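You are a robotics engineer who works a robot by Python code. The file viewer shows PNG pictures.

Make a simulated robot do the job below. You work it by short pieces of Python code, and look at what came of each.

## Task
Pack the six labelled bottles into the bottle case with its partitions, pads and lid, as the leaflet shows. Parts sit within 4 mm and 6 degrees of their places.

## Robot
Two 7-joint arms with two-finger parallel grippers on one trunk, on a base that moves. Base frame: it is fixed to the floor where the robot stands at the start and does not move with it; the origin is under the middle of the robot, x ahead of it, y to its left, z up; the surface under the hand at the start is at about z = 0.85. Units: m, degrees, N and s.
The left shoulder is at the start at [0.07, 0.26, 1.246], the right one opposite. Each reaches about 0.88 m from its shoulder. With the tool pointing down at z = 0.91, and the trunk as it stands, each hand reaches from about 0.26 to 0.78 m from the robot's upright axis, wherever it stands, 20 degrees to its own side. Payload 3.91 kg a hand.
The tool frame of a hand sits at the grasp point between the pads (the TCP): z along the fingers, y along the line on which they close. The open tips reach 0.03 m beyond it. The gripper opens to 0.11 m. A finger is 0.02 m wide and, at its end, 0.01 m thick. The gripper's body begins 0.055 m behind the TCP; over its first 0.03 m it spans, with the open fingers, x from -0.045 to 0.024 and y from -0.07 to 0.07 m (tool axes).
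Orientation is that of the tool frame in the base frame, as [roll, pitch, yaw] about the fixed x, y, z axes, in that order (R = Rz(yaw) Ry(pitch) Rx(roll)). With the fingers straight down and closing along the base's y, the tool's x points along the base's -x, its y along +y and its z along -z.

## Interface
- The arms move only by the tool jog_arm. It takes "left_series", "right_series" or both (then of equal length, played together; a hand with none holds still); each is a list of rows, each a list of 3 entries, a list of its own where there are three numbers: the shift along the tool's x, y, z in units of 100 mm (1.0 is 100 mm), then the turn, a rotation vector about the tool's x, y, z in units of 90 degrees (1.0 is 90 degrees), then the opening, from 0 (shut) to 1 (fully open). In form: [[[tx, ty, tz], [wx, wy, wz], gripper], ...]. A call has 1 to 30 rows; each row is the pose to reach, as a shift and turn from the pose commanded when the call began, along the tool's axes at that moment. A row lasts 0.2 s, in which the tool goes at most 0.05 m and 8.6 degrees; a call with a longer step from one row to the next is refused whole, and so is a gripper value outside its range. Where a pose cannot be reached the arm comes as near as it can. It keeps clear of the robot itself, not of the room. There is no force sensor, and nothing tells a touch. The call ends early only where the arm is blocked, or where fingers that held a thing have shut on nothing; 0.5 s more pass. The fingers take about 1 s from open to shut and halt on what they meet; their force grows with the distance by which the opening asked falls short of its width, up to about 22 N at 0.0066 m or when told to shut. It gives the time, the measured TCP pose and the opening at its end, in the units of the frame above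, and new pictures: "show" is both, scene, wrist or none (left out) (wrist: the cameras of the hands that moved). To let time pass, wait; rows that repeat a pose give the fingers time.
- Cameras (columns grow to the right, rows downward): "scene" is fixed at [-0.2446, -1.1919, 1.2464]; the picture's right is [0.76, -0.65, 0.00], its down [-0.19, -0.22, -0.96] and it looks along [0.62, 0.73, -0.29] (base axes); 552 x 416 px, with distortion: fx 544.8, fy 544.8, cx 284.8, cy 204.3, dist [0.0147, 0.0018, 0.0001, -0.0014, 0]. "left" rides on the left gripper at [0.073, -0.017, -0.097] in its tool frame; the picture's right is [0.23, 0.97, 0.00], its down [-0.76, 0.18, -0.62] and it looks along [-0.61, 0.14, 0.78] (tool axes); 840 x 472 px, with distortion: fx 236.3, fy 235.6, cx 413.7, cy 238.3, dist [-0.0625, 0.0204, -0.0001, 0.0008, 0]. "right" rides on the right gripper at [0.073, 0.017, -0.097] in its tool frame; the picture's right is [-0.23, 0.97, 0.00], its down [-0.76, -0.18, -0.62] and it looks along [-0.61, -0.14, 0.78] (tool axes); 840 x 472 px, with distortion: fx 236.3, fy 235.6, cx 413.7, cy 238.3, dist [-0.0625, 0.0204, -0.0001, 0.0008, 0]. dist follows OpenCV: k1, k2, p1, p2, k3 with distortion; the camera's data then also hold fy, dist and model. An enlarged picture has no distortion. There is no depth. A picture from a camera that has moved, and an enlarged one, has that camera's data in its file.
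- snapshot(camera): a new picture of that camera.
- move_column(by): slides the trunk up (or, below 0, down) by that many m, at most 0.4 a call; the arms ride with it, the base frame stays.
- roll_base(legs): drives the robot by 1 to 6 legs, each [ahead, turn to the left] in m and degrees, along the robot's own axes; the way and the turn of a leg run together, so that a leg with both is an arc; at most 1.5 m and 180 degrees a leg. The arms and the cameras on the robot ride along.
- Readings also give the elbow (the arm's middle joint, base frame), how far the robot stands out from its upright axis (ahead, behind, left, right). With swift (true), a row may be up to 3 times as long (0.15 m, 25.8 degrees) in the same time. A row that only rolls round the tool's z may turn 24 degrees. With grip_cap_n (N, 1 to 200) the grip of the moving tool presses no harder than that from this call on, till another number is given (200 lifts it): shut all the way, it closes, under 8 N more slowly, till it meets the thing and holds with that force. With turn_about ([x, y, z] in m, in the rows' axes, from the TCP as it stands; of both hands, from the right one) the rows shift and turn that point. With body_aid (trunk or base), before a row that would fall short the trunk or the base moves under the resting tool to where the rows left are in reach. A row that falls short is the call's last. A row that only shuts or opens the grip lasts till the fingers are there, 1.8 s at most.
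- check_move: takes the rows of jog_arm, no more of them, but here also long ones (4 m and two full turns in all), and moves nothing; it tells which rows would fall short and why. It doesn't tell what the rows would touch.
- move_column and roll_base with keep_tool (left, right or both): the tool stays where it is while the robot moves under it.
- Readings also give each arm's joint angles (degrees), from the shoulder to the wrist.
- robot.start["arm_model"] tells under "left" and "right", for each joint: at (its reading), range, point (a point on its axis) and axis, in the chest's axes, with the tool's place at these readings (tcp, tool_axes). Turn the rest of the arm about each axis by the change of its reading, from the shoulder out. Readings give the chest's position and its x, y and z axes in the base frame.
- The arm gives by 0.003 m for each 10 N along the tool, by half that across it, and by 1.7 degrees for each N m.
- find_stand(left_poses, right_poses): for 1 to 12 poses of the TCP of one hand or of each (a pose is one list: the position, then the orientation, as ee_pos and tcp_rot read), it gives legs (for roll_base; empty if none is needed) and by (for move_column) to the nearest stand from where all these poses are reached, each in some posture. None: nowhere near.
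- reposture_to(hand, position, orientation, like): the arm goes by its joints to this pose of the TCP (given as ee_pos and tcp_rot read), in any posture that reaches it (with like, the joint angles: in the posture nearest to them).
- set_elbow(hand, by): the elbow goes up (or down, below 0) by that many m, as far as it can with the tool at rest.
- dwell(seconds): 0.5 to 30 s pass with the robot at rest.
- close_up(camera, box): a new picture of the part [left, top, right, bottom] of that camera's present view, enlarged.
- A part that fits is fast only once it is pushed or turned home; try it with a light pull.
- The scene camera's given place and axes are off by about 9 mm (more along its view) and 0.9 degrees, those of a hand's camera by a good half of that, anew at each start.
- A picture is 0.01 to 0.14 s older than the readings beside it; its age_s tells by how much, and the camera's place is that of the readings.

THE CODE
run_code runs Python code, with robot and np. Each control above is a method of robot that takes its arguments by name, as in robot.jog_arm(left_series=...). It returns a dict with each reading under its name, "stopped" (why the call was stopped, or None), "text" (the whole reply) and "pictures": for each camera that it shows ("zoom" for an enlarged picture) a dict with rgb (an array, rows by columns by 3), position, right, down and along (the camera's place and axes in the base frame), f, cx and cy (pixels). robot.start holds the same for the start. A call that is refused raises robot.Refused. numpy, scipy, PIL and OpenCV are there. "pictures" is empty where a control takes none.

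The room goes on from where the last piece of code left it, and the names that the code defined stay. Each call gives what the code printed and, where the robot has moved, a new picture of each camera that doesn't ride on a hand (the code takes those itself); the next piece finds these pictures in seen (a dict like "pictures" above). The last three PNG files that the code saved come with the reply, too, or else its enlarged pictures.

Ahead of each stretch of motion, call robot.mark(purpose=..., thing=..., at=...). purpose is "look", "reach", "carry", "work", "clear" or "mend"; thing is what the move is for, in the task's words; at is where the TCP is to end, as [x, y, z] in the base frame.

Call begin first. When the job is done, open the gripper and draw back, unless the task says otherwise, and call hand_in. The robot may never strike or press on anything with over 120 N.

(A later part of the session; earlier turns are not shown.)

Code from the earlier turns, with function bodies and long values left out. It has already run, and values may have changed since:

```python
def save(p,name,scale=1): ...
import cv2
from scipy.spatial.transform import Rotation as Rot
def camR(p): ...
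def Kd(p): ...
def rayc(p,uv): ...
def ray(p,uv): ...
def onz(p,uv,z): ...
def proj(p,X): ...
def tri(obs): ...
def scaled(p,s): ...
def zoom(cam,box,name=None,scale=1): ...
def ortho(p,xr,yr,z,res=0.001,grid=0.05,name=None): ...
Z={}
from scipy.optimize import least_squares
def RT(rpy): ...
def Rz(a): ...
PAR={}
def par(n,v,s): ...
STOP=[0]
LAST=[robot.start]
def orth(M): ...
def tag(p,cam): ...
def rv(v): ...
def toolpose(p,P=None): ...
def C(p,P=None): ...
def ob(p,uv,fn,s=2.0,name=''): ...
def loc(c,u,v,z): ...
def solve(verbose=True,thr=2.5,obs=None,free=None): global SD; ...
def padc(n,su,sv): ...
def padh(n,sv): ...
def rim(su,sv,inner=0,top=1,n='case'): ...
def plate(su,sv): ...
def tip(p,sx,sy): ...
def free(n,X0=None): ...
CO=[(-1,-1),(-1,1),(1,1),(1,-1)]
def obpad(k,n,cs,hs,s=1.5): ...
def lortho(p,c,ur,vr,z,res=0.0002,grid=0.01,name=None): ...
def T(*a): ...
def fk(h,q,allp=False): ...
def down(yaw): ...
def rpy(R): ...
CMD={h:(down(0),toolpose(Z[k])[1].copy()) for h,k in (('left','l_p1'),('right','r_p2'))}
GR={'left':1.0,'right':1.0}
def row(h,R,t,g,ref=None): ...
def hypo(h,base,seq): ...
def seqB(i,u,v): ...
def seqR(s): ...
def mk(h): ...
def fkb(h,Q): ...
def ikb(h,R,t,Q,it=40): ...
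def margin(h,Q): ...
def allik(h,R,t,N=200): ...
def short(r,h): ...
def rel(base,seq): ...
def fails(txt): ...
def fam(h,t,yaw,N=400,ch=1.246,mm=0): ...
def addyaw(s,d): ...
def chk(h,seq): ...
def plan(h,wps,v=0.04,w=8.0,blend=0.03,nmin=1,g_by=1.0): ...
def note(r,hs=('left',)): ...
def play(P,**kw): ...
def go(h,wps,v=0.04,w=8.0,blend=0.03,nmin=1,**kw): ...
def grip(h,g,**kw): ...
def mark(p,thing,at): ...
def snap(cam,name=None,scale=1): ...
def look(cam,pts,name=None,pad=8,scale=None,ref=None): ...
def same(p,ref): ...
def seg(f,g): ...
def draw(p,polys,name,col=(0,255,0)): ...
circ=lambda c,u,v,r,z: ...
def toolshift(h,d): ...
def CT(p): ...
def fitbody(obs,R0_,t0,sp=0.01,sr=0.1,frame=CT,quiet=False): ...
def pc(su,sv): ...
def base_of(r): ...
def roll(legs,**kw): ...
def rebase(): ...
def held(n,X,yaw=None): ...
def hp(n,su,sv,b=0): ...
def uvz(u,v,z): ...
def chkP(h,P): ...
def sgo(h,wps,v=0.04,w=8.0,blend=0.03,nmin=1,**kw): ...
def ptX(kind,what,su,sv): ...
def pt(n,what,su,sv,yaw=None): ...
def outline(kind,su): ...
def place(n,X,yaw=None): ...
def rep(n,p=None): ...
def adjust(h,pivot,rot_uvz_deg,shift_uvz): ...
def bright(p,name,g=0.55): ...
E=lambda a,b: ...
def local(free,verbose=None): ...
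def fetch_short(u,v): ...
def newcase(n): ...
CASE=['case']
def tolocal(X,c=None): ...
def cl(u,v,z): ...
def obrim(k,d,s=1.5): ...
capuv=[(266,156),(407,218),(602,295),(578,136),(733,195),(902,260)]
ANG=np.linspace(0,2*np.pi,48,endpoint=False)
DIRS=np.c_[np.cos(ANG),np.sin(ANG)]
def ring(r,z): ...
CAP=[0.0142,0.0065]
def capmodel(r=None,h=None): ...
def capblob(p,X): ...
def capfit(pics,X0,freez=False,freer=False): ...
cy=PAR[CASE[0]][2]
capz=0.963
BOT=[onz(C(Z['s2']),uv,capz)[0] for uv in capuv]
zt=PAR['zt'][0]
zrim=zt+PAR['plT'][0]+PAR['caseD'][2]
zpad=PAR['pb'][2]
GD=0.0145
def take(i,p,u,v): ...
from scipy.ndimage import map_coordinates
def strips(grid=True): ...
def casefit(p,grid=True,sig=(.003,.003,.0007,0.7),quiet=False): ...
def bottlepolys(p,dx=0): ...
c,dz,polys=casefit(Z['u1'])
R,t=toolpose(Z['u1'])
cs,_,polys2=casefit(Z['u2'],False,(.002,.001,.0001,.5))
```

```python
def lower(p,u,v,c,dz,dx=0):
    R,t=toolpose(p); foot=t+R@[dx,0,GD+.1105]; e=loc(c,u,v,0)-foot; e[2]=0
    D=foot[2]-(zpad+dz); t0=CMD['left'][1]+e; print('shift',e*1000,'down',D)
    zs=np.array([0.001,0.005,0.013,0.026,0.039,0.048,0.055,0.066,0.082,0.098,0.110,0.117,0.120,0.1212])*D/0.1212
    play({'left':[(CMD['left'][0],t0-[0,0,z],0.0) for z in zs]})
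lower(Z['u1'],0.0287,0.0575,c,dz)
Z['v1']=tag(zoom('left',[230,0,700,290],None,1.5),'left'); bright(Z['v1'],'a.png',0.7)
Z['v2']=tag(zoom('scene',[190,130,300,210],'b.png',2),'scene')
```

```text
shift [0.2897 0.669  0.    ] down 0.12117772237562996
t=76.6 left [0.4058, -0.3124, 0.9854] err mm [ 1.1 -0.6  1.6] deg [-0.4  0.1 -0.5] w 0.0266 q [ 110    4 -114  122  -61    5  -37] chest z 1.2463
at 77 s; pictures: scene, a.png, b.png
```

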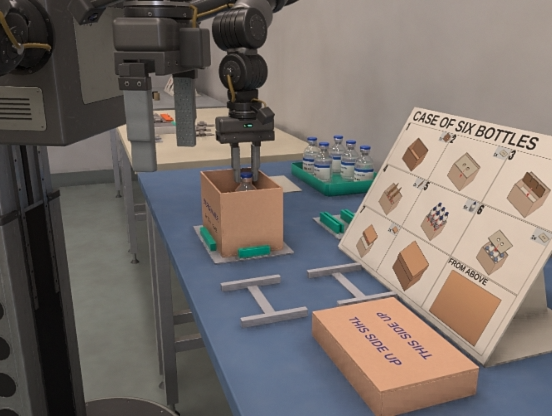

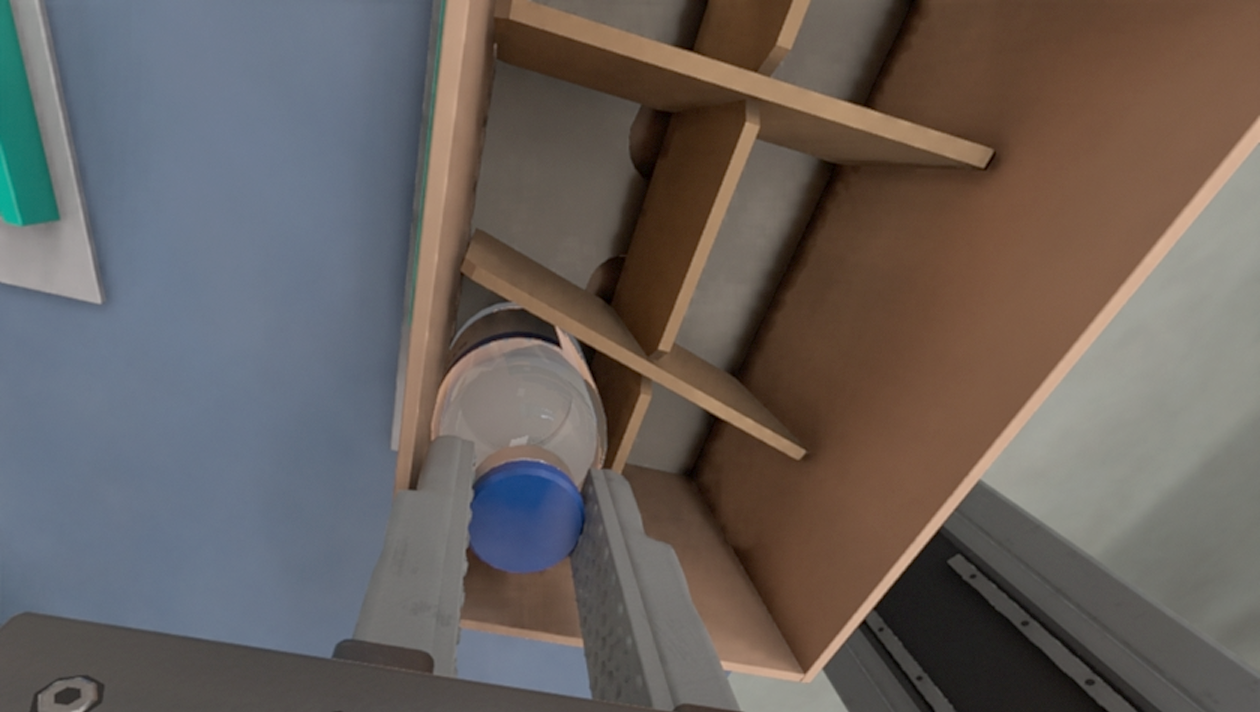

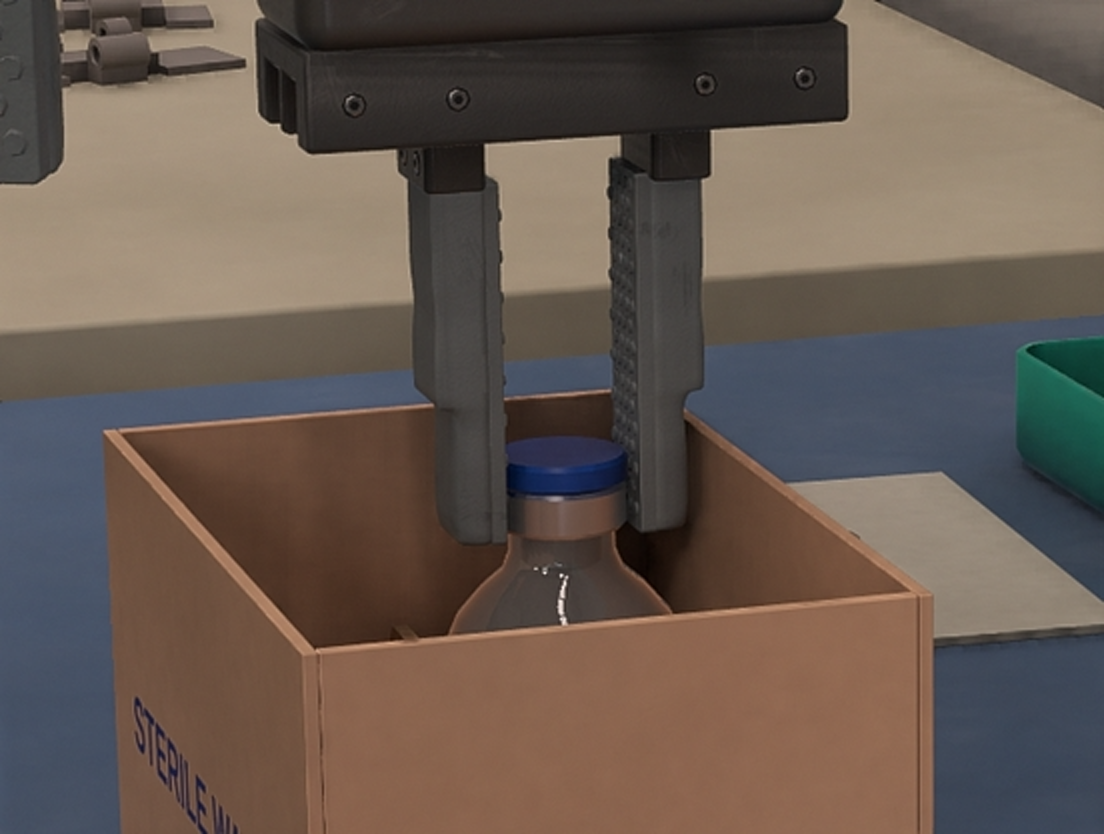

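```python
c,dz,polys=casefit(Z['v1']); R,t=toolpose(Z['v1']); print('foot in case',tolocal(t+R@[0,0,GD+.11],c),'tcp',tolocal(t,c),'cmd',tolocal(CMD['left'][1],c))
cs,_,polys2=casefit(Z['v2'],False,(.002,.001,.0001,.5)); print('scene',tolocal(t+R@[0,0,GD+.11],cs))
zg=zpad+0.0702+dz
print(tolocal(onz(C(Z['v1']),[(476,272),(800,454),(514,10),(988,158)],zg),c))
draw(Z['v1'],polys+bottlepolys(Z['v1']),'a.png'); draw(Z['v2'],polys2+bottlepolys(Z['v1']),'b.png')
```

```text
casefit mm [0.61 1.46 0.3 ] yaw 0.48 inliers 180 of 263
foot in case [0.0294 0.0558 0.8608] tcp [0.0294 0.0566 0.9853] cmd [0.0286 0.0565 0.9838]
casefit mm [-0.38 -0.08  0.48] yaw 0.38 inliers 263 of 280
scene [0.0303 0.0574 0.8608]
[[ 0.0499  0.0158  0.9299]
 [-0.0502  0.0413  0.9299]
 [ 0.0508 -0.0284  0.9299]
 [-0.0531 -0.0287  0.9299]]
at 77 s; pictures: a.png, b.png
```

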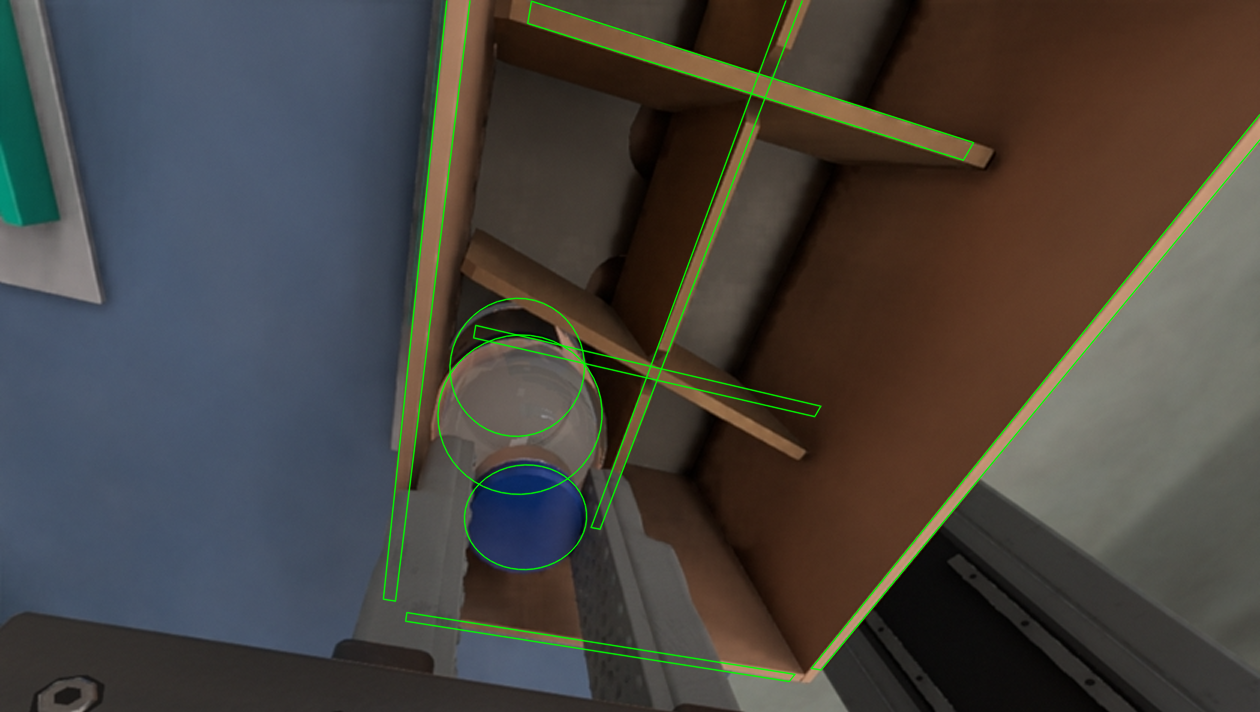

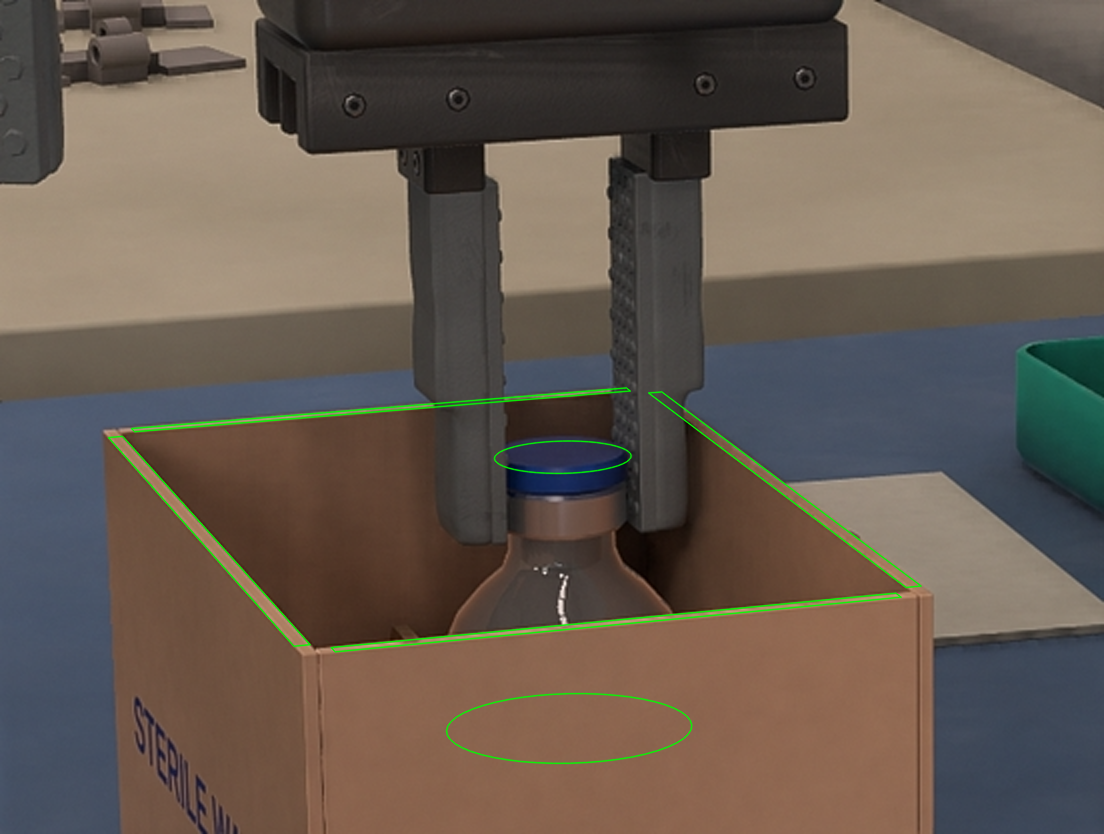

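```python
def setcase(c):
    global cy
    n='case_%d'%STOP[0]; par(n,c,[.001,.001,.3]); CASE[0]=n; cy=c[2]
off=toolpose(Z['v1'])[1]-CMD['left'][1]; setcase(c)
mark('clear','bottle',CMD['left'][1]+[0,0,0.025])
grip('left',0.032/0.11)
go('left',[(CMD['left'][1]+[0,0,0.022],)],v=0.012)
mark('mend','short partition',cl(0.029,0.0172,0.945))
go('left',[(cl(0.029,-0.004,1.0)-off,None,0.013/0.11),(cl(0.029,-0.004,0.945)-off,)],v=0.02,blend=0.02)
go('left',[(cl(0.029,0.0170,0.945)-off,)],v=0.004)
Z['w1']=tag(zoom('left',[230,0,700,290],None,1.5),'left'); bright(Z['w1'],'a.png',0.7)
c,dz,polys=casefit(Z['w1']); draw(Z['w1'],polys,'b.png'); print(tolocal(toolpose(Z['w1'])[1],c))
```

```text
t=77.4 left [0.4045, -0.3125, 0.9838] err mm [-0.2 -0.7  0. ] deg [ 0.1 -0.  -0.4] w 0.0317 q [ 110    3 -114  122  -61    5  -37] chest z 1.2462 
t=78.6 left [0.4067, -0.3118, 1.0059] err mm [2.  0.  0.1] deg [ 0.1 -0.  -0.4] w 0.0316 q [ 112    4 -112  123  -61    8  -36] chest z 1.2462 
t=80.7 left [0.3832, -0.3674, 0.9436] err mm [0.7 0.8 0.1] deg [ 0.1  0.2 -0.3] w 0.0137 q [ 105   -4 -117  108  -59    6  -42] chest z 1.2462 
t=82.3 left [0.3898, -0.3485, 0.9433] err mm [-0.3  0.1 -0.2] deg [-0.1  0.1 -0.3] w 0.0137 q [ 105   -2 -117  112  -59    4  -41] chest z 1.2462 
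casefit mm [-0.25 -0.05  0.32] yaw -0.07 inliers 117 of 170
[0.0279 0.0171 0.9435]
at 82 s; pictures: scene, a.png, b.png
```

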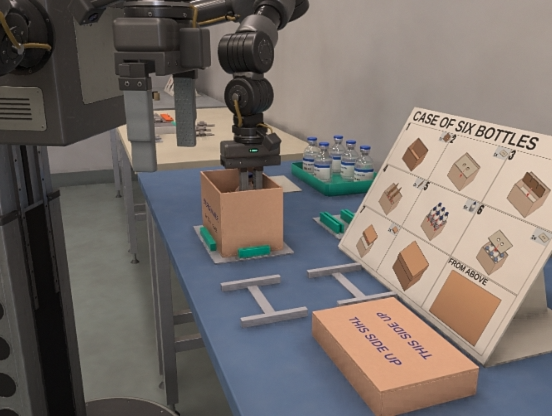

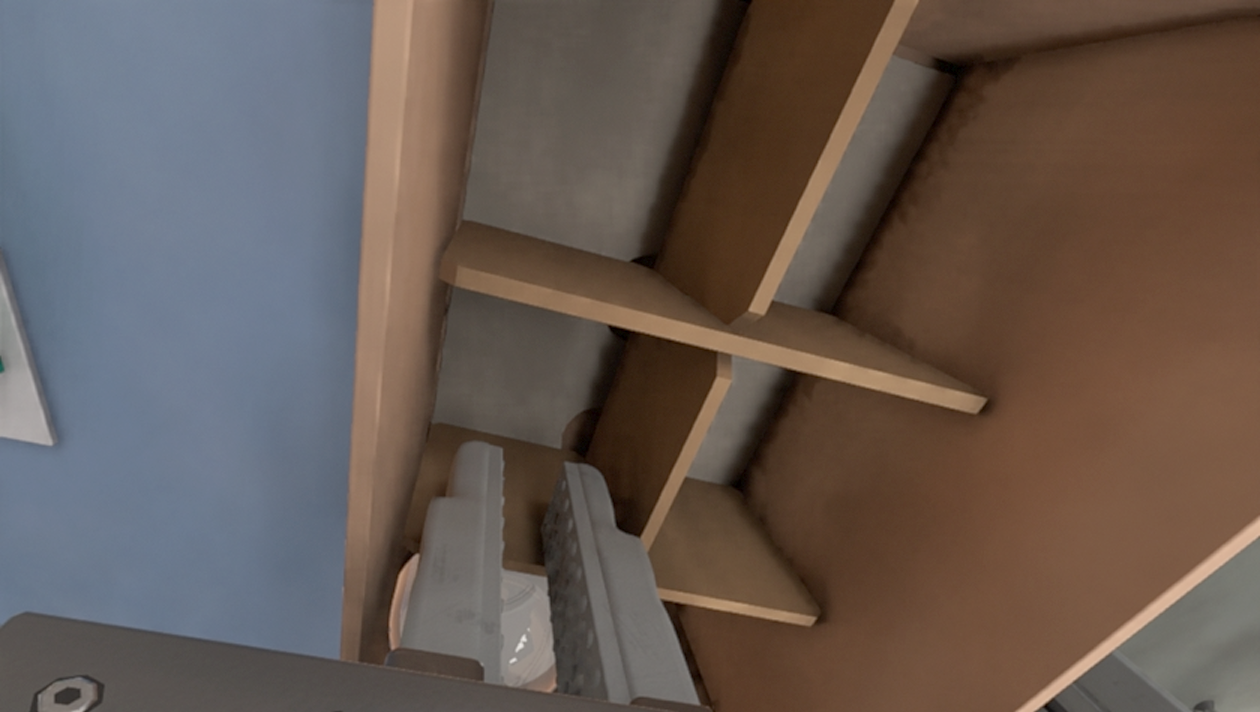

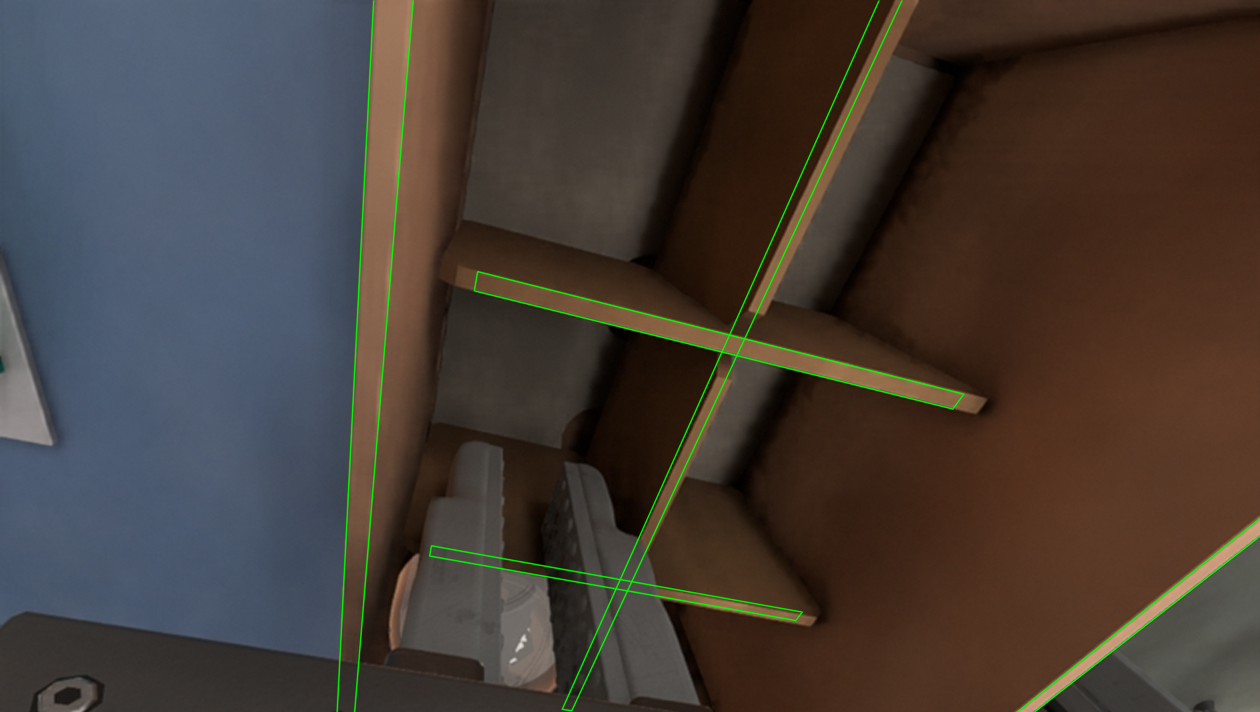

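```python
def tobottle(i):
    b=BOT[i]; t0=CMD['left'][1]
    mark('reach','bottle',b+[0,0,GD])
    sgo('left',[(np.r_[t0[:2],1.035],),(b+[0,0,0.072],cy+90,0.046/0.11),(b+[0,0,0.045],)],v=0.04,blend=0.012)
    p=look('left',[b+[a*.04,c*.04,z] for a,c in CO for z in (0,-0.06)])
    X,e=capfit([p],b)
    if e>3 or np.linalg.norm(X-b)>0.008: save(p,'a.png'); raise RuntimeError('cap?')
    BOT[i]=X; return p
def over(u,v):
    p=tag(zoom('left',[270,0,630,270],None,1.5),'left'); s=tag(zoom('scene',[180,105,310,205],None,2),'scene')
    c,dz,polys=casefit(p); R,t=toolpose(p); print('foot in case',tolocal(t+R@[0,0,GD+.11],c),'tcp',tolocal(t,c),'cmd',tolocal(CMD['left'][1],c))
    cs,_,polys2=casefit(s,False,(.002,.001,.0001,.5))
    pb=dict(p); pb['rgb']=(255*(p['rgb']/255.)**0.7).astype(np.uint8)
    draw(pb,polys+bottlepolys(p),'a.png'); draw(s,polys2+bottlepolys(p),'b.png'); return p,c,dz
mark('clear','short partition',cl(0.029,0.012,1.02))
go('left',[(CMD['left'][1]+uvz(0,-0.004,0.004),),(CMD['left'][1]+uvz(0,-0.004,0.075),)],v=0.025,blend=0.003)
p=tobottle(5); take(5,p,-0.0287,0.057)
p,c,dz=over(-0.0287,0.0575)
```

```text
t=83.7 left [0.3895, -0.3518, 1.0187] err mm [0.9 0.6 0.2] deg [-0.   0.2 -0.3] w 0.0137 q [ 113    0 -110  114  -62   13  -39] chest z 1.2462 
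t=87.1 left [0.8381, -0.2597, 1.0083] err mm [ 0.1 -0.9  0.3] deg [-0.2 -0.2 -0.1] w 0.0446 q [ 108   31 -131   63  -68   27 -121] chest z 1.2466 
cap [ 0.8371 -0.258   0.963 ] r 0.014 h 0.0047 rms px 1.26
t=88.2 left [0.8391, -0.2583, 0.9761] err mm [ 1.8 -1.9 -1.3] deg [-0.1 -0.1 -0.1] w 0.0378 q [ 104   32 -130   63  -66   25 -120] chest z 1.2465 
t=89.0 left [0.8381, -0.2583, 0.9753] err mm [ 0.8 -1.9 -2.1] deg [-0.1 -0.1 -0.1] w 0.0271 q [ 104   32 -130   64  -66   25 -120] chest z 1.2465 
t=93.7 left [0.3515, -0.2905, 1.1052] err mm [0.1 0.3 0.3] deg [-0.1 -0.1 -0.1] w 0.0266 q [ 125    2 -100  128  -60   22  -24] chest z 1.2458 
casefit mm [-0.82  0.03  0.5 ] yaw -0.21 inliers 260 of 354
foot in case [-0.0291  0.0567  0.9802] tcp [-0.029   0.0566  1.1047] cmd [-0.0281  0.0569  1.1049]
casefit mm [-1.07 -1.76  0.58] yaw -0.14 inliers 275 of 291
at 94 s; pictures: scene, a.png, b.png
```

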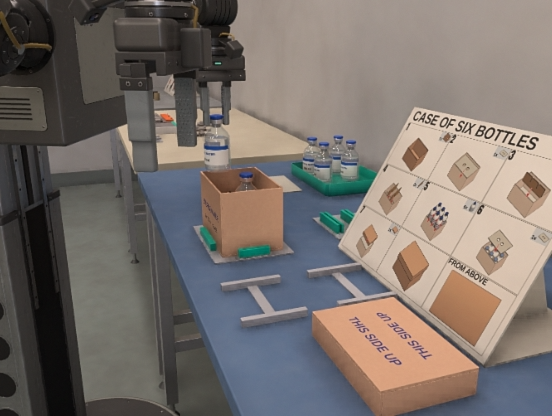

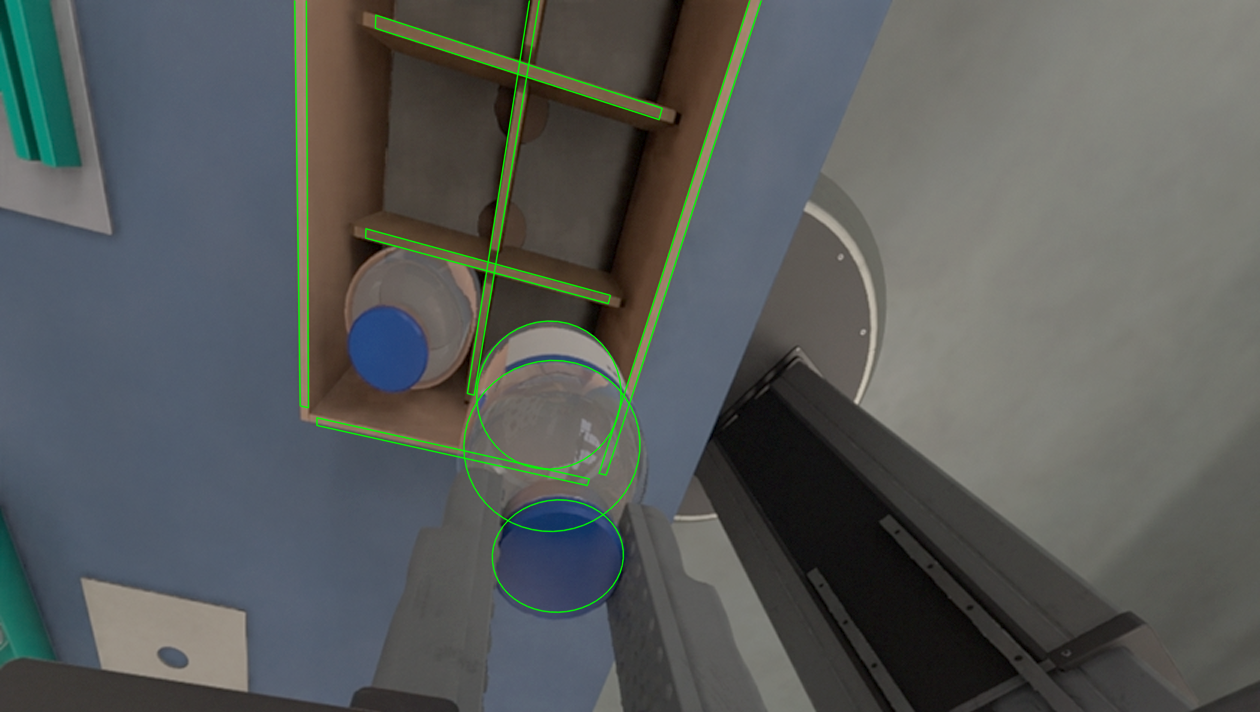

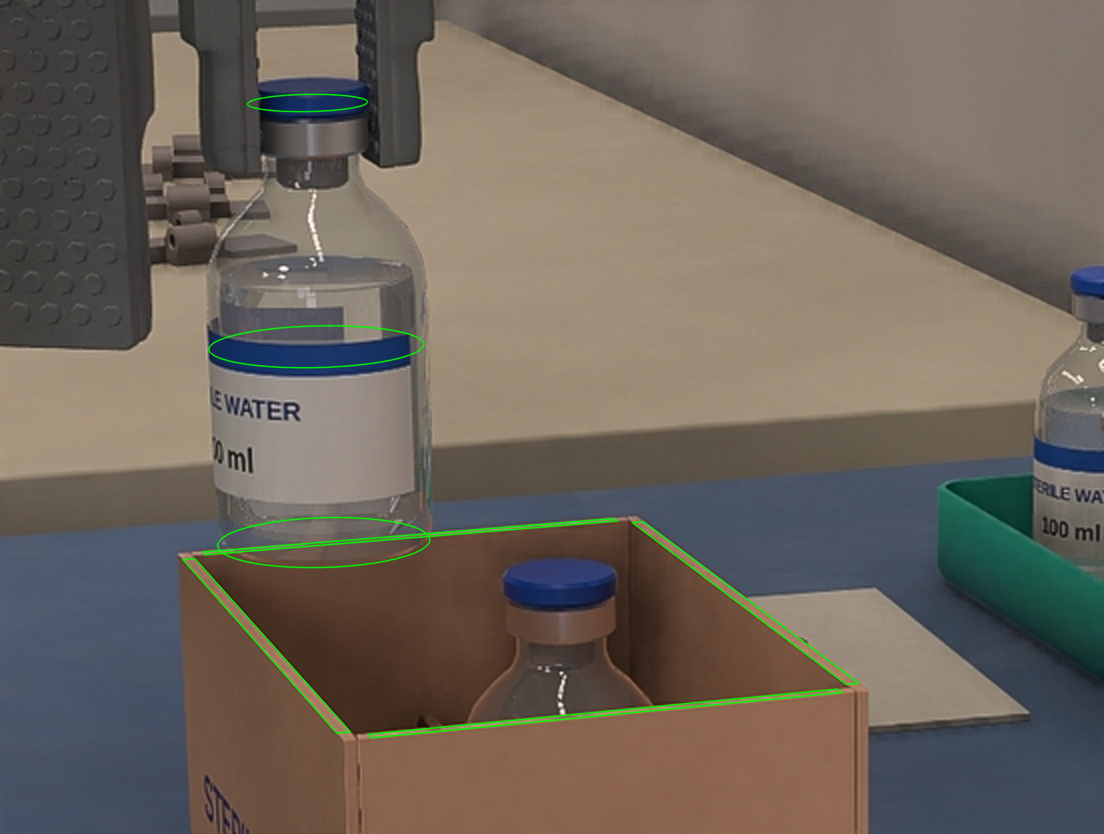

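```python
def topedge(p,pts):
    """measured minus expected row of the blue cap's upper outline"""
    uv=proj(C(p),pts); k=uv[:,1].argmin(); x=int(round(uv[k,0])); y=uv[k,1]
    im=cv2.GaussianBlur(p['rgb'],(0,0),1).astype(float); s=(im[...,2]-im[...,0]*0.5-im[...,1]*0.5)/(im.sum(2)+30)
    y0=max(0,int(y)-32); col=s[y0:int(y)+32,x-3:x+4].mean(1); return y0+np.argmax(col>0.5*col.max())-0.5-y
def inhand(p,s):
    R,t=toolpose(p); f=lambda dx,dz:(capmodel()*[1,1,-1]+[dx,0,GD+dz])@R.T+t
    top=lambda q,X:proj(C(q),X)[:,1].min()
    J=np.array([[(top(q,f(.001,0))-top(q,f(0,0))),(top(q,f(0,.001))-top(q,f(0,0)))] for q in (p,s)])
    e=np.array([topedge(q,f(0,0)) for q in (p,s)]); d=np.linalg.solve(J,e)/1000; print('in hand dx,dz mm',d*1000); return d
print(inhand(Z['u1'],Z['u2']))
s=tag(zoom('scene',[180,105,310,205],None,2),'scene'); d=inhand(p,s)
def lower(p,u,v,c,dz,d):
    R,t=toolpose(p); foot=t+R@[d[0],0,GD+d[1]+.1112]; e=loc(c,u,v,0)-foot; e[2]=0
    D=foot[2]-(zpad+dz); t0=CMD['left'][1]+e; print('shift',e*1000,'down',D)
    assert np.linalg.norm(e)<0.005 and 0.117<D<0.13
    inw=uvz(-np.sign(u)*0.0018,-np.sign(v)*0.0018*(abs(v)>0.02),0)
    # heights of the foot above the pad, and how much of the inward offset is kept
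    H=[(D-0.001,1),(0.115,1),(0.106,1),(0.094,0.7),(0.083,0.2),(0.076,0),(0.072,0),(0.0695,0),(0.067,0),(0.063,0),(0.054,0),(0.039,0),(0.023,0),(0.010,0),(0.0035,0),(0.001,0),(0,0)]
    play({'left':[(CMD['left'][0],t0+k*inw-[0,0,D-h],0.0) for h,k in H]})
def after():
    p=tag(zoom('left',[200,0,700,290],None,1.5),'left'); s=tag(zoom('scene',[190,130,300,210],'b.png',2),'scene')
    c,dz,polys=casefit(p); pb=dict(p); pb['rgb']=(255*(p['rgb']/255.)**0.7).astype(np.uint8); draw(pb,polys,'a.png')
    print('tcp',tolocal(toolpose(p)[1],c),'cmd',tolocal(CMD['left'][1],c)); return p,s,c,dz
setcase(c)
lower(p,-0.029,0.0578,c,dz,d)
p,s,c,dz=after()
```

```text
in hand dx,dz mm [-3.15    4.5063]
[-0.0032  0.0045]
in hand dx,dz mm [-1.6599  0.495 ]
shift [-0.1666 -0.5897  0.    ] down 0.11868611585899402
t=96.9 left [0.3542, -0.2894, 1.0381] err mm [ 3.   2.  51.8] deg [ 0.1 -0.9 -0. ] w 0.0269 q [ 118   -1 -106  129  -61   11  -22] chest z 1.2459 STOPPED stopped in row 14 (left hand): the arm was blocked; the commanded pose is now the measured one
t: 96.9
left_ee_pos: [0.3542, -0.2894, 1.0381]
left_tcp_rot: [-179.2, 0.4, -111.1]
left_gripper_width: 0.0269
left_joint angles: [117.5, -1.4, -106.4, 129.1, -60.7, 11.3, -22.5]
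left_elbow: [0.5487, -0.2164, 1.4114]
right_ee_pos: [0.0182, -0.6988, 1.1542]
right_tcp_rot: [179.9, 0.0, 130.8]
right_gripper_width: 0.1099
right_joint angles: [-21.4, 130.7, 16.8, 108.9, -66.9, 31.8, 129.4]
right_elbow: [-0.1727, -0.5491, 1.4717]
left joints allow a turn about the tool's z of: [150.0, -190.0]
trunk travel left (down, up): [-0.757, 0.183]
robot x, y, heading: [0.116, -0.0552, -49.2]
stands out: [0.491, 0.284, 0.323, 0.624]
chest position: [0.114, -0.0519, 1.2459]
chest axes: [[0.6531, -0.7573, -0.0002], [0.7573, 0.6531, 0.0001], [0.0001, -0.0002, 1.0]]
stopped in row 14 (left hand): the arm was blocked; the commanded pose is now the measured one
Traceback (most recent call last):
  File "code60", line 27, in <module>
    lower(p,-0.029,0.0578,c,dz,d)
    ~~~~~^^^^^^^^^^^^^^^^^^^^^^^^
  File "code60", line 21, in lower
    play({'left':[(CMD['left'][0],t0+k*inw-[0,0,D-h],0.0) for h,k in H]})
    ~~~~^^^^^^^^^^^^^^^^^^^^^^^^^^^^^^^^^^^^^^^^^^^^^^^^^^^^^^^^^^^^^^^^^
  File "code20", line 41, in play
    if r['stopped']: raise RuntimeError('stopped')
                     ^^^^^^^^^^^^^^^^^^^^^^^^^^^^^
RuntimeError: stopped
at 97 s; pictures: scene, 381_zoom.png
```

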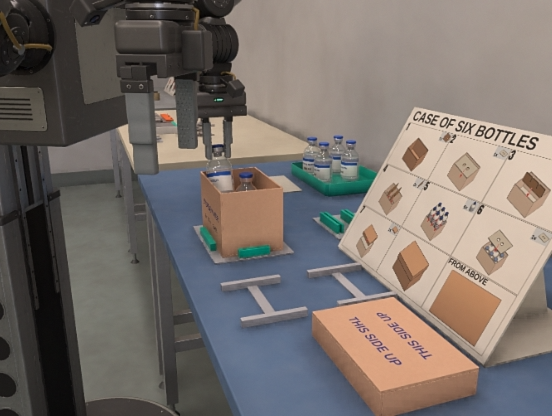

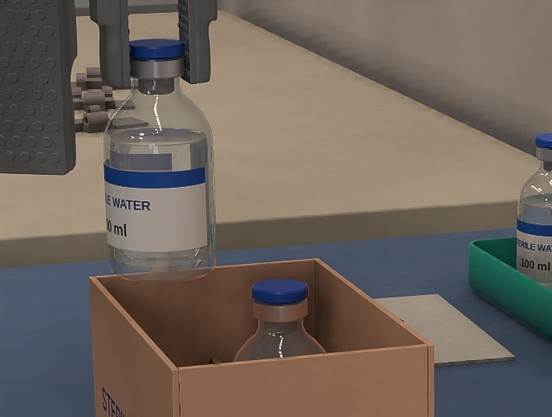

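```python
p=snap('left'); CMD['left']=(p['Rt'].copy(),p['tt'].copy()); GR['left']=0.0
p=tag(zoom('left',[250,0,650,290],None,1.5),'left'); s=tag(zoom('scene',[175,120,300,215],'b.png',2),'scene')
c,dz,polys=casefit(p); bright(p,'a.png',0.7)
print('tcp',tolocal(toolpose(p)[1],c),np.degrees(Rz(cy).T@Rot.from_matrix(p['Rt']@down(cy+90).T).as_rotvec()))
s2=tag(zoom('scene',[185,160,305,270],'c.png',2),'scene')
```

```text
casefit mm [ 1.19 -1.33  0.6 ] yaw 0.08 inliers 186 of 219
tcp [-0.0277  0.0608  1.0378] [ 0.3689 -0.7627  0.187 ]
at 97 s; pictures: b.png, a.png, c.png
```

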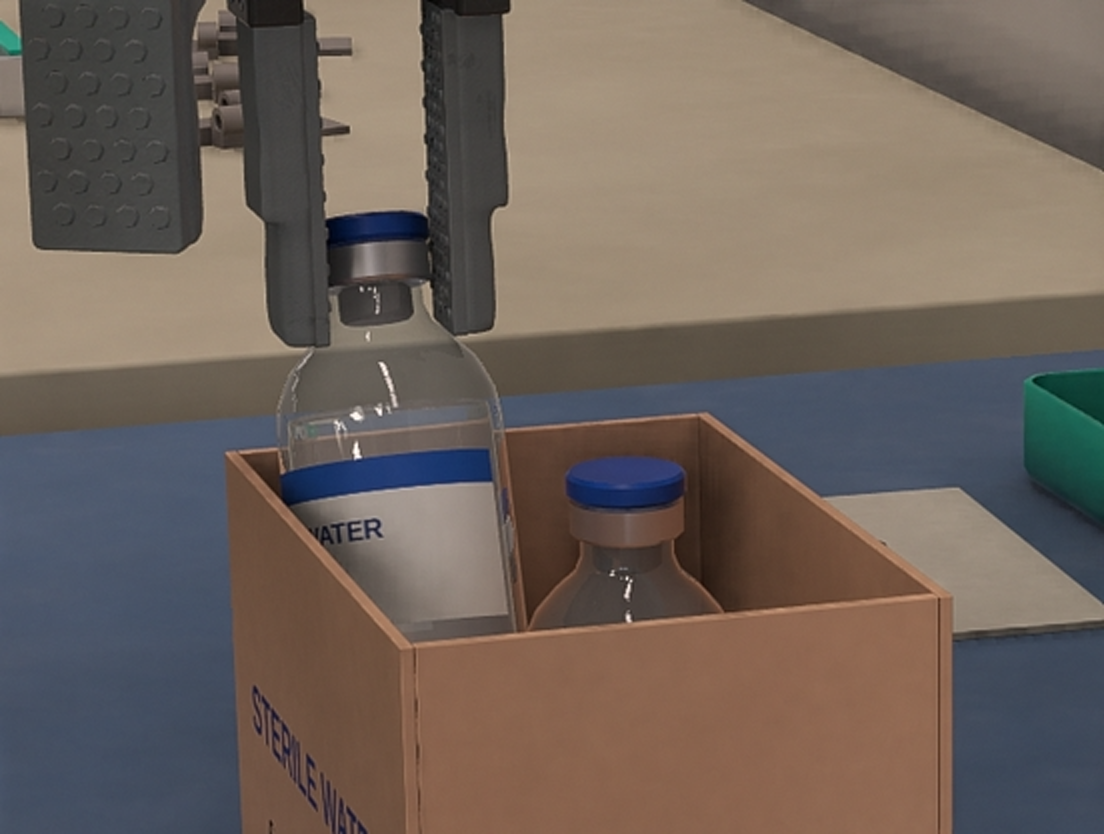

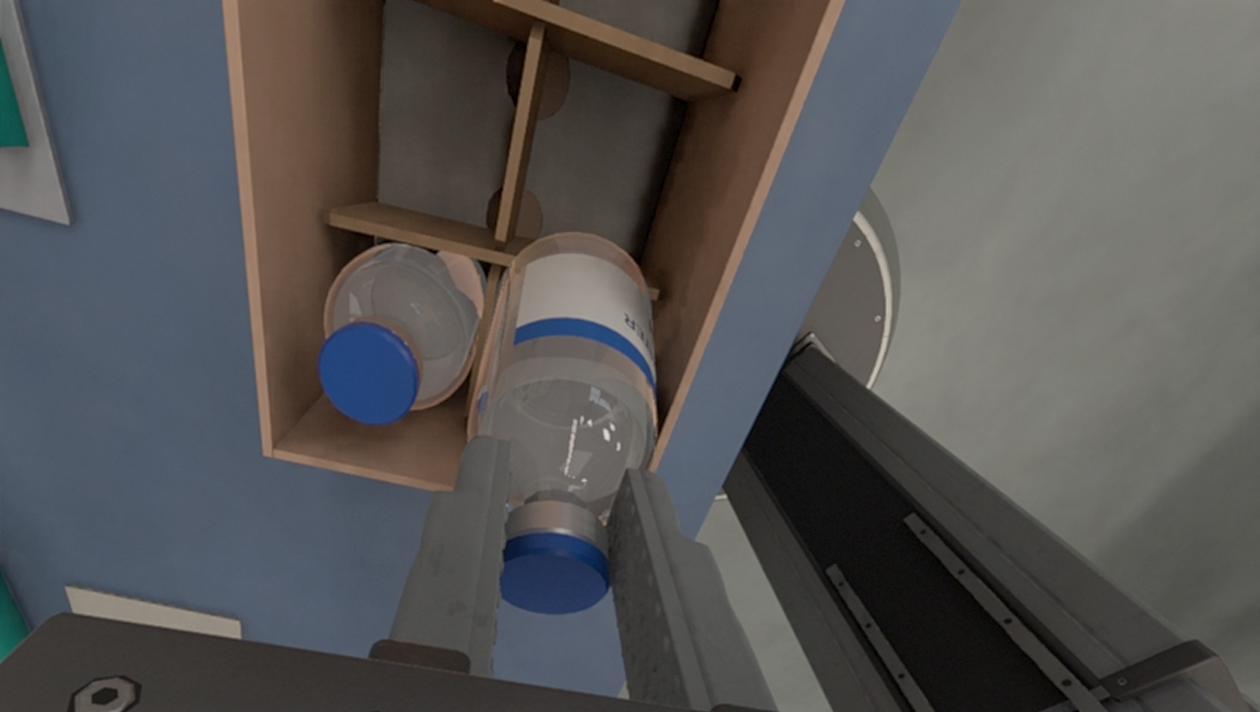

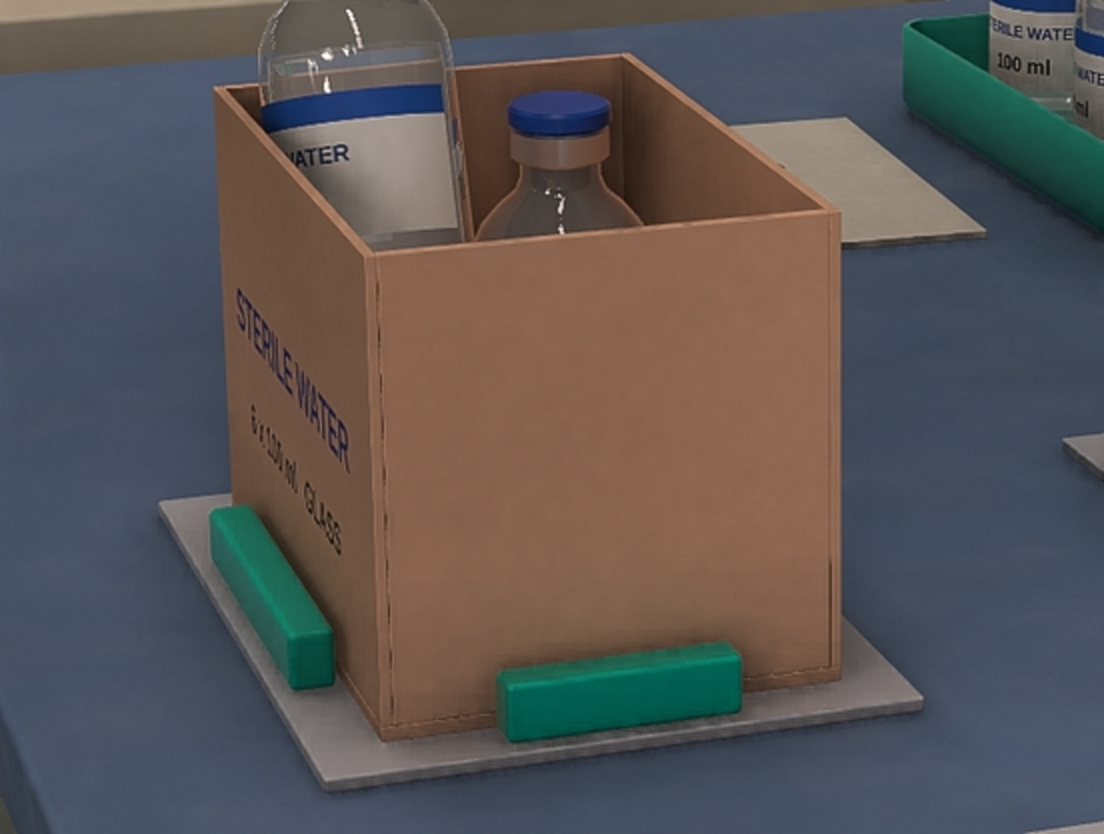

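```python
Z['x1']=p; Z['x2']=s
def chans(p):
    if '_ch' not in p:
        im=cv2.GaussianBlur(p['rgb'].astype(np.float32),(0,0),0.8)
        p['_ch']={'blue':(im[...,2]-im[...,0])/(im.sum(2)+30)*4,'R':np.log(im[...,0]+10),'B':np.log(im[...,2]+10)}
    return p['_ch']
LAB=np.array([0.0259,0.0575,0.065,0.0945])  # radius; depths of stripe top, stripe bottom, label bottom
def bpts(pose,r,d,a):
    top,ax=pose; e1=np.cross(ax,[0,1,0]); e1/=np.linalg.norm(e1); e2=np.cross(ax,e1)
    n=np.outer(np.cos(a),e1)+np.outer(np.sin(a),e2); return top+d*ax+r*n,n
def bedges(p,pose,lab,rng_):
    q=C(p); ch=chans(p); H,W=ch['R'].shape; out=[]; a=np.linspace(0,2*np.pi,120,endpoint=False)
    S=lambda k,U:map_coordinates(ch[k],[U[...,1],U[...,0]],order=1,mode='nearest')
    onlab=None
    for j,k,sg,thr in ((2,'R',1,0.35),(1,'blue',1,0.2),(3,'B',-1,0.08)):
        X,n=bpts(pose,lab[0],lab[j],a); v=q['position']-X; v-=np.outer(v@pose[1],pose[1]); v/=np.linalg.norm(v,axis=1)[:,None]
        U=proj(q,X); d=proj(q,bpts(pose,lab[0],lab[j],a+.01)[0])-U; d/=np.linalg.norm(d,axis=1)[:,None]; N=np.c_[-d[:,1],d[:,0]]
        N*=np.sign(((proj(q,X+pose[1]*.001)-U)*N).sum(1))[:,None]
        ss=np.arange(-rng_,rng_+.01,.25); Pp=U[:,None]+ss[None,:,None]*N[:,None]
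        lin=(lambda z:z) if k=='blue' else np.exp
        A_,B_=S(k,Pp+N[:,None]),S(k,Pp-N[:,None]); g=sg*(lin(A_)-lin(B_)); i=g.argmax(1); gm=(sg*(A_-B_))[np.arange(len(a)),i]
        ok=((n*v).sum(1)>0.3)&(gm>thr)&(i>0)&(i<len(ss)-1)&(U[:,0]>8)&(U[:,0]<W-8)&(U[:,1]>8)&(U[:,1]<H-8)
        if onlab is None: onlab=ok
        ok=ok&onlab
        out.append((q,j,a[ok],(U+ss[i][:,None]*N)[ok],N[ok]))
    return out
def bres(E,pose,lab): return [((proj(q,bpts(pose,lab[0],lab[j],a)[0])-U)*N).sum(1) if len(a) else np.zeros(0) for q,j,a,U,N in E]
B2=capfit([Z['t2']],np.array([0.7594,-0.2421,.963]))[0]; B5=capfit([Z['t2']],np.array([0.838,-0.2588,.963]))[0]
DN=np.array([0,0,-1.])
for rg_ in (10,5,3):
    Es=[(bedges(Z[k],(b,DN),LAB,rg_),(b,DN)) for k in ('t2','t3') for b in (B2,B5)]
    Es=[([e for e in E if not (e[0]['cam']=='scene' and e[1]==3)],ps) for E,ps in Es]
    r=least_squares(lambda x:np.concatenate([np.concatenate(bres(E,ps,x)) for E,ps in Es]),LAB,x_scale=.001,loss='cauchy',f_scale=rg_/3); LAB=r.x
print(LAB,[[ (len(x),round(float(np.median(x)),1)) for x in bres(E,ps,LAB) if len(x)] for E,ps in Es])
def bpolys(pose): return [bpts(pose,r,d,ANG)[0] for r,d in ((.0128,0),(.014,.0047),(LAB[0],LAB[1]),(LAB[0],LAB[2]),(LAB[0],LAB[3]),(.0257,.111))]
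draw(Z['t2'],bpolys((B2,DN))+bpolys((B5,DN)),'a.png'); draw(Z['t3'],bpolys((B2,DN))+bpolys((B5,DN)),'b.png')
```

```text
cap [ 0.7594 -0.2421  0.963 ] r 0.014 h 0.0047 rms px 1.13
cap [ 0.838  -0.2588  0.963 ] r 0.014 h 0.0047 rms px 1.2
[0.0264 0.0562 0.0636 0.0819] [[(30, 0.5), (29, -0.3), (19, 0.2)], [(38, -0.0), (38, -0.8), (19, 0.4)], [(23, 0.0), (23, 0.2)], [(48, 0.0), (46, -0.0)]]
at 97 s; pictures: a.png, b.png
```

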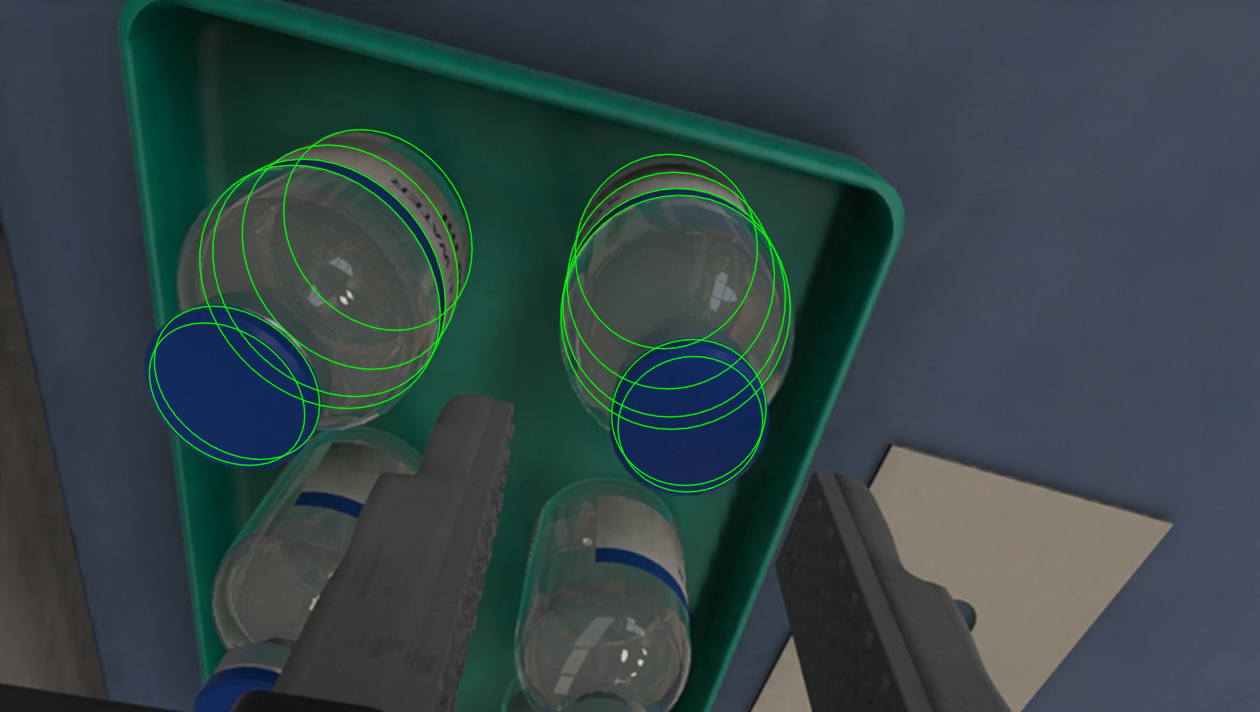

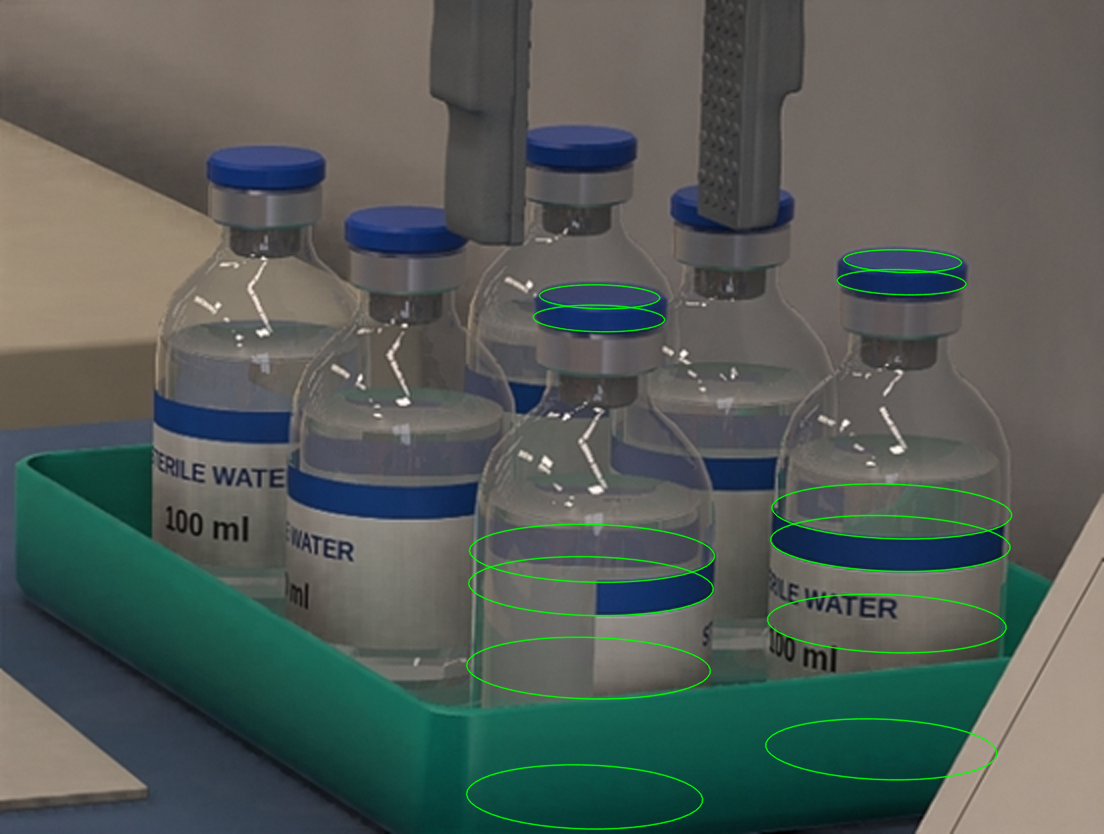

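```python
LAB=np.array([0.0263,0.0562,0.0636,0.0943]); BH=0.111
def capw(pose): return np.concatenate([bpts(pose,r,d,ANG)[0] for r,d in ((.0130,0),(.0141,.001),(.0141,.0047))])
def capedges(p,pose,rng_):
    q=C(p); ch=chans(p)['blue']; uv=proj(q,capw(pose)); out=[]
    for a in np.radians([-110,-100,-90,-80,-70,70,80,90,100,110]):
        n=np.array([np.cos(a),np.sin(a)]); U=uv[(uv@n).argmax()]; ss=np.arange(-rng_,rng_+.01,.25); Pp=U+ss[:,None]*n
        S=lambda X:np.minimum(map_coordinates(ch,[X[:,1],X[:,0]],order=1,mode='nearest'),1.1)
        g=S(Pp-1.5*n)-S(Pp+1.5*n); i=g.argmax()
        if g[i]>0.15 and 0<i<len(ss)-1 and 5<U[1]<ch.shape[0]-5: out.append((n,Pp[i]@n))
    return q,out
def bottlefit(p,s,x0=(0,0,0,0,0),rngs=(14,7,3)):
    R,t=toolpose(p); sg=np.array([.004,.0003,.005,0.1,0.004,1.5,1.5]); x0=np.r_[x0,0,0]; x=x0.copy()
    pose=lambda x:(t+R@[x[0],x[1],GD+x[2]],R@np.array([np.sin(x[3]),np.sin(x[4]),np.cos(x[3])]))
    for rg_ in rngs:
        E=[(bedges(k,pose(x),LAB,rg_*(0.5 if k is p and rg_>5 else 1)),capedges(k,pose(x),rg_),k is s) for k in (p,s)]
        def res(y):
            x=x0+y*sg; ps=pose(x); o=[]
            for e,(q,ce),sc in E:
                sh=x[5:7]*sc
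                o+=[rr+ee[4]@sh for rr,ee in zip(bres(e,ps,LAB),e)]
                uv=proj(q,capw(ps))+sh; o.append(2*np.array([(uv@n).max()-m for n,m in ce]))
            return o
        r=least_squares(lambda y:np.concatenate(res(y)+[y*2]),(x-x0)/sg,loss='soft_l1',f_scale=rg_/3); x=x0+r.x*sg
    print('in hand mm',np.round(x[:3]*1000,2),'tilt deg',np.round(np.degrees(x[3:5]),2),'scene px',np.round(x[5:],1),[(len(e),round(float(np.median(e)),1)) for e in res(r.x) if len(e)])
    return pose(x),x
ps,x=bottlefit(Z['u1'],Z['u2'])
ps,x=bottlefit(Z['x1'],Z['x2'],(0.0,0,-0.012,np.radians(12.5),0),(30,20,14,7,3))
def lit(p,g=0.7):
    pb=dict(p); pb['rgb']=(255*(p['rgb']/255.)**g).astype(np.uint8); return pb
draw(lit(Z['x1']),bpolys(ps)+polys,'a.png'); draw(Z['x2'],bpolys(ps),'b.png')
print('top',tolocal(ps[0],c),'foot',tolocal(ps[0]+BH*ps[1],c),'lowest',bpts(ps,.026,BH,ANG)[0][:,2].min(),'zg',zpad+.0702+dz)
```

```text
in hand mm [-1.17 -0.13  0.68] tilt deg [ 0.23 -0.21] scene px [-0.7  2.1] [(31, 0.3), (28, -0.6), (31, -0.2), (10, 0.2), (27, -0.5), (27, -0.7), (27, 1.0), (4, -1.0)]
in hand mm [-12.36  -0.09  -7.88] tilt deg [19.69 -0.13] scene px [0.2 1.5] [(31, 0.3), (30, -0.3), (28, -0.2), (10, 0.1), (15, -0.2), (8, -0.3), (1, 4.0), (3, 1.9)]
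top [-0.0276  0.0732  1.0312] foot [-0.0259  0.0365  0.9265] lowest 0.9178970380336415 zg 0.9301685041173566
at 97 s; pictures: a.png, b.png
```

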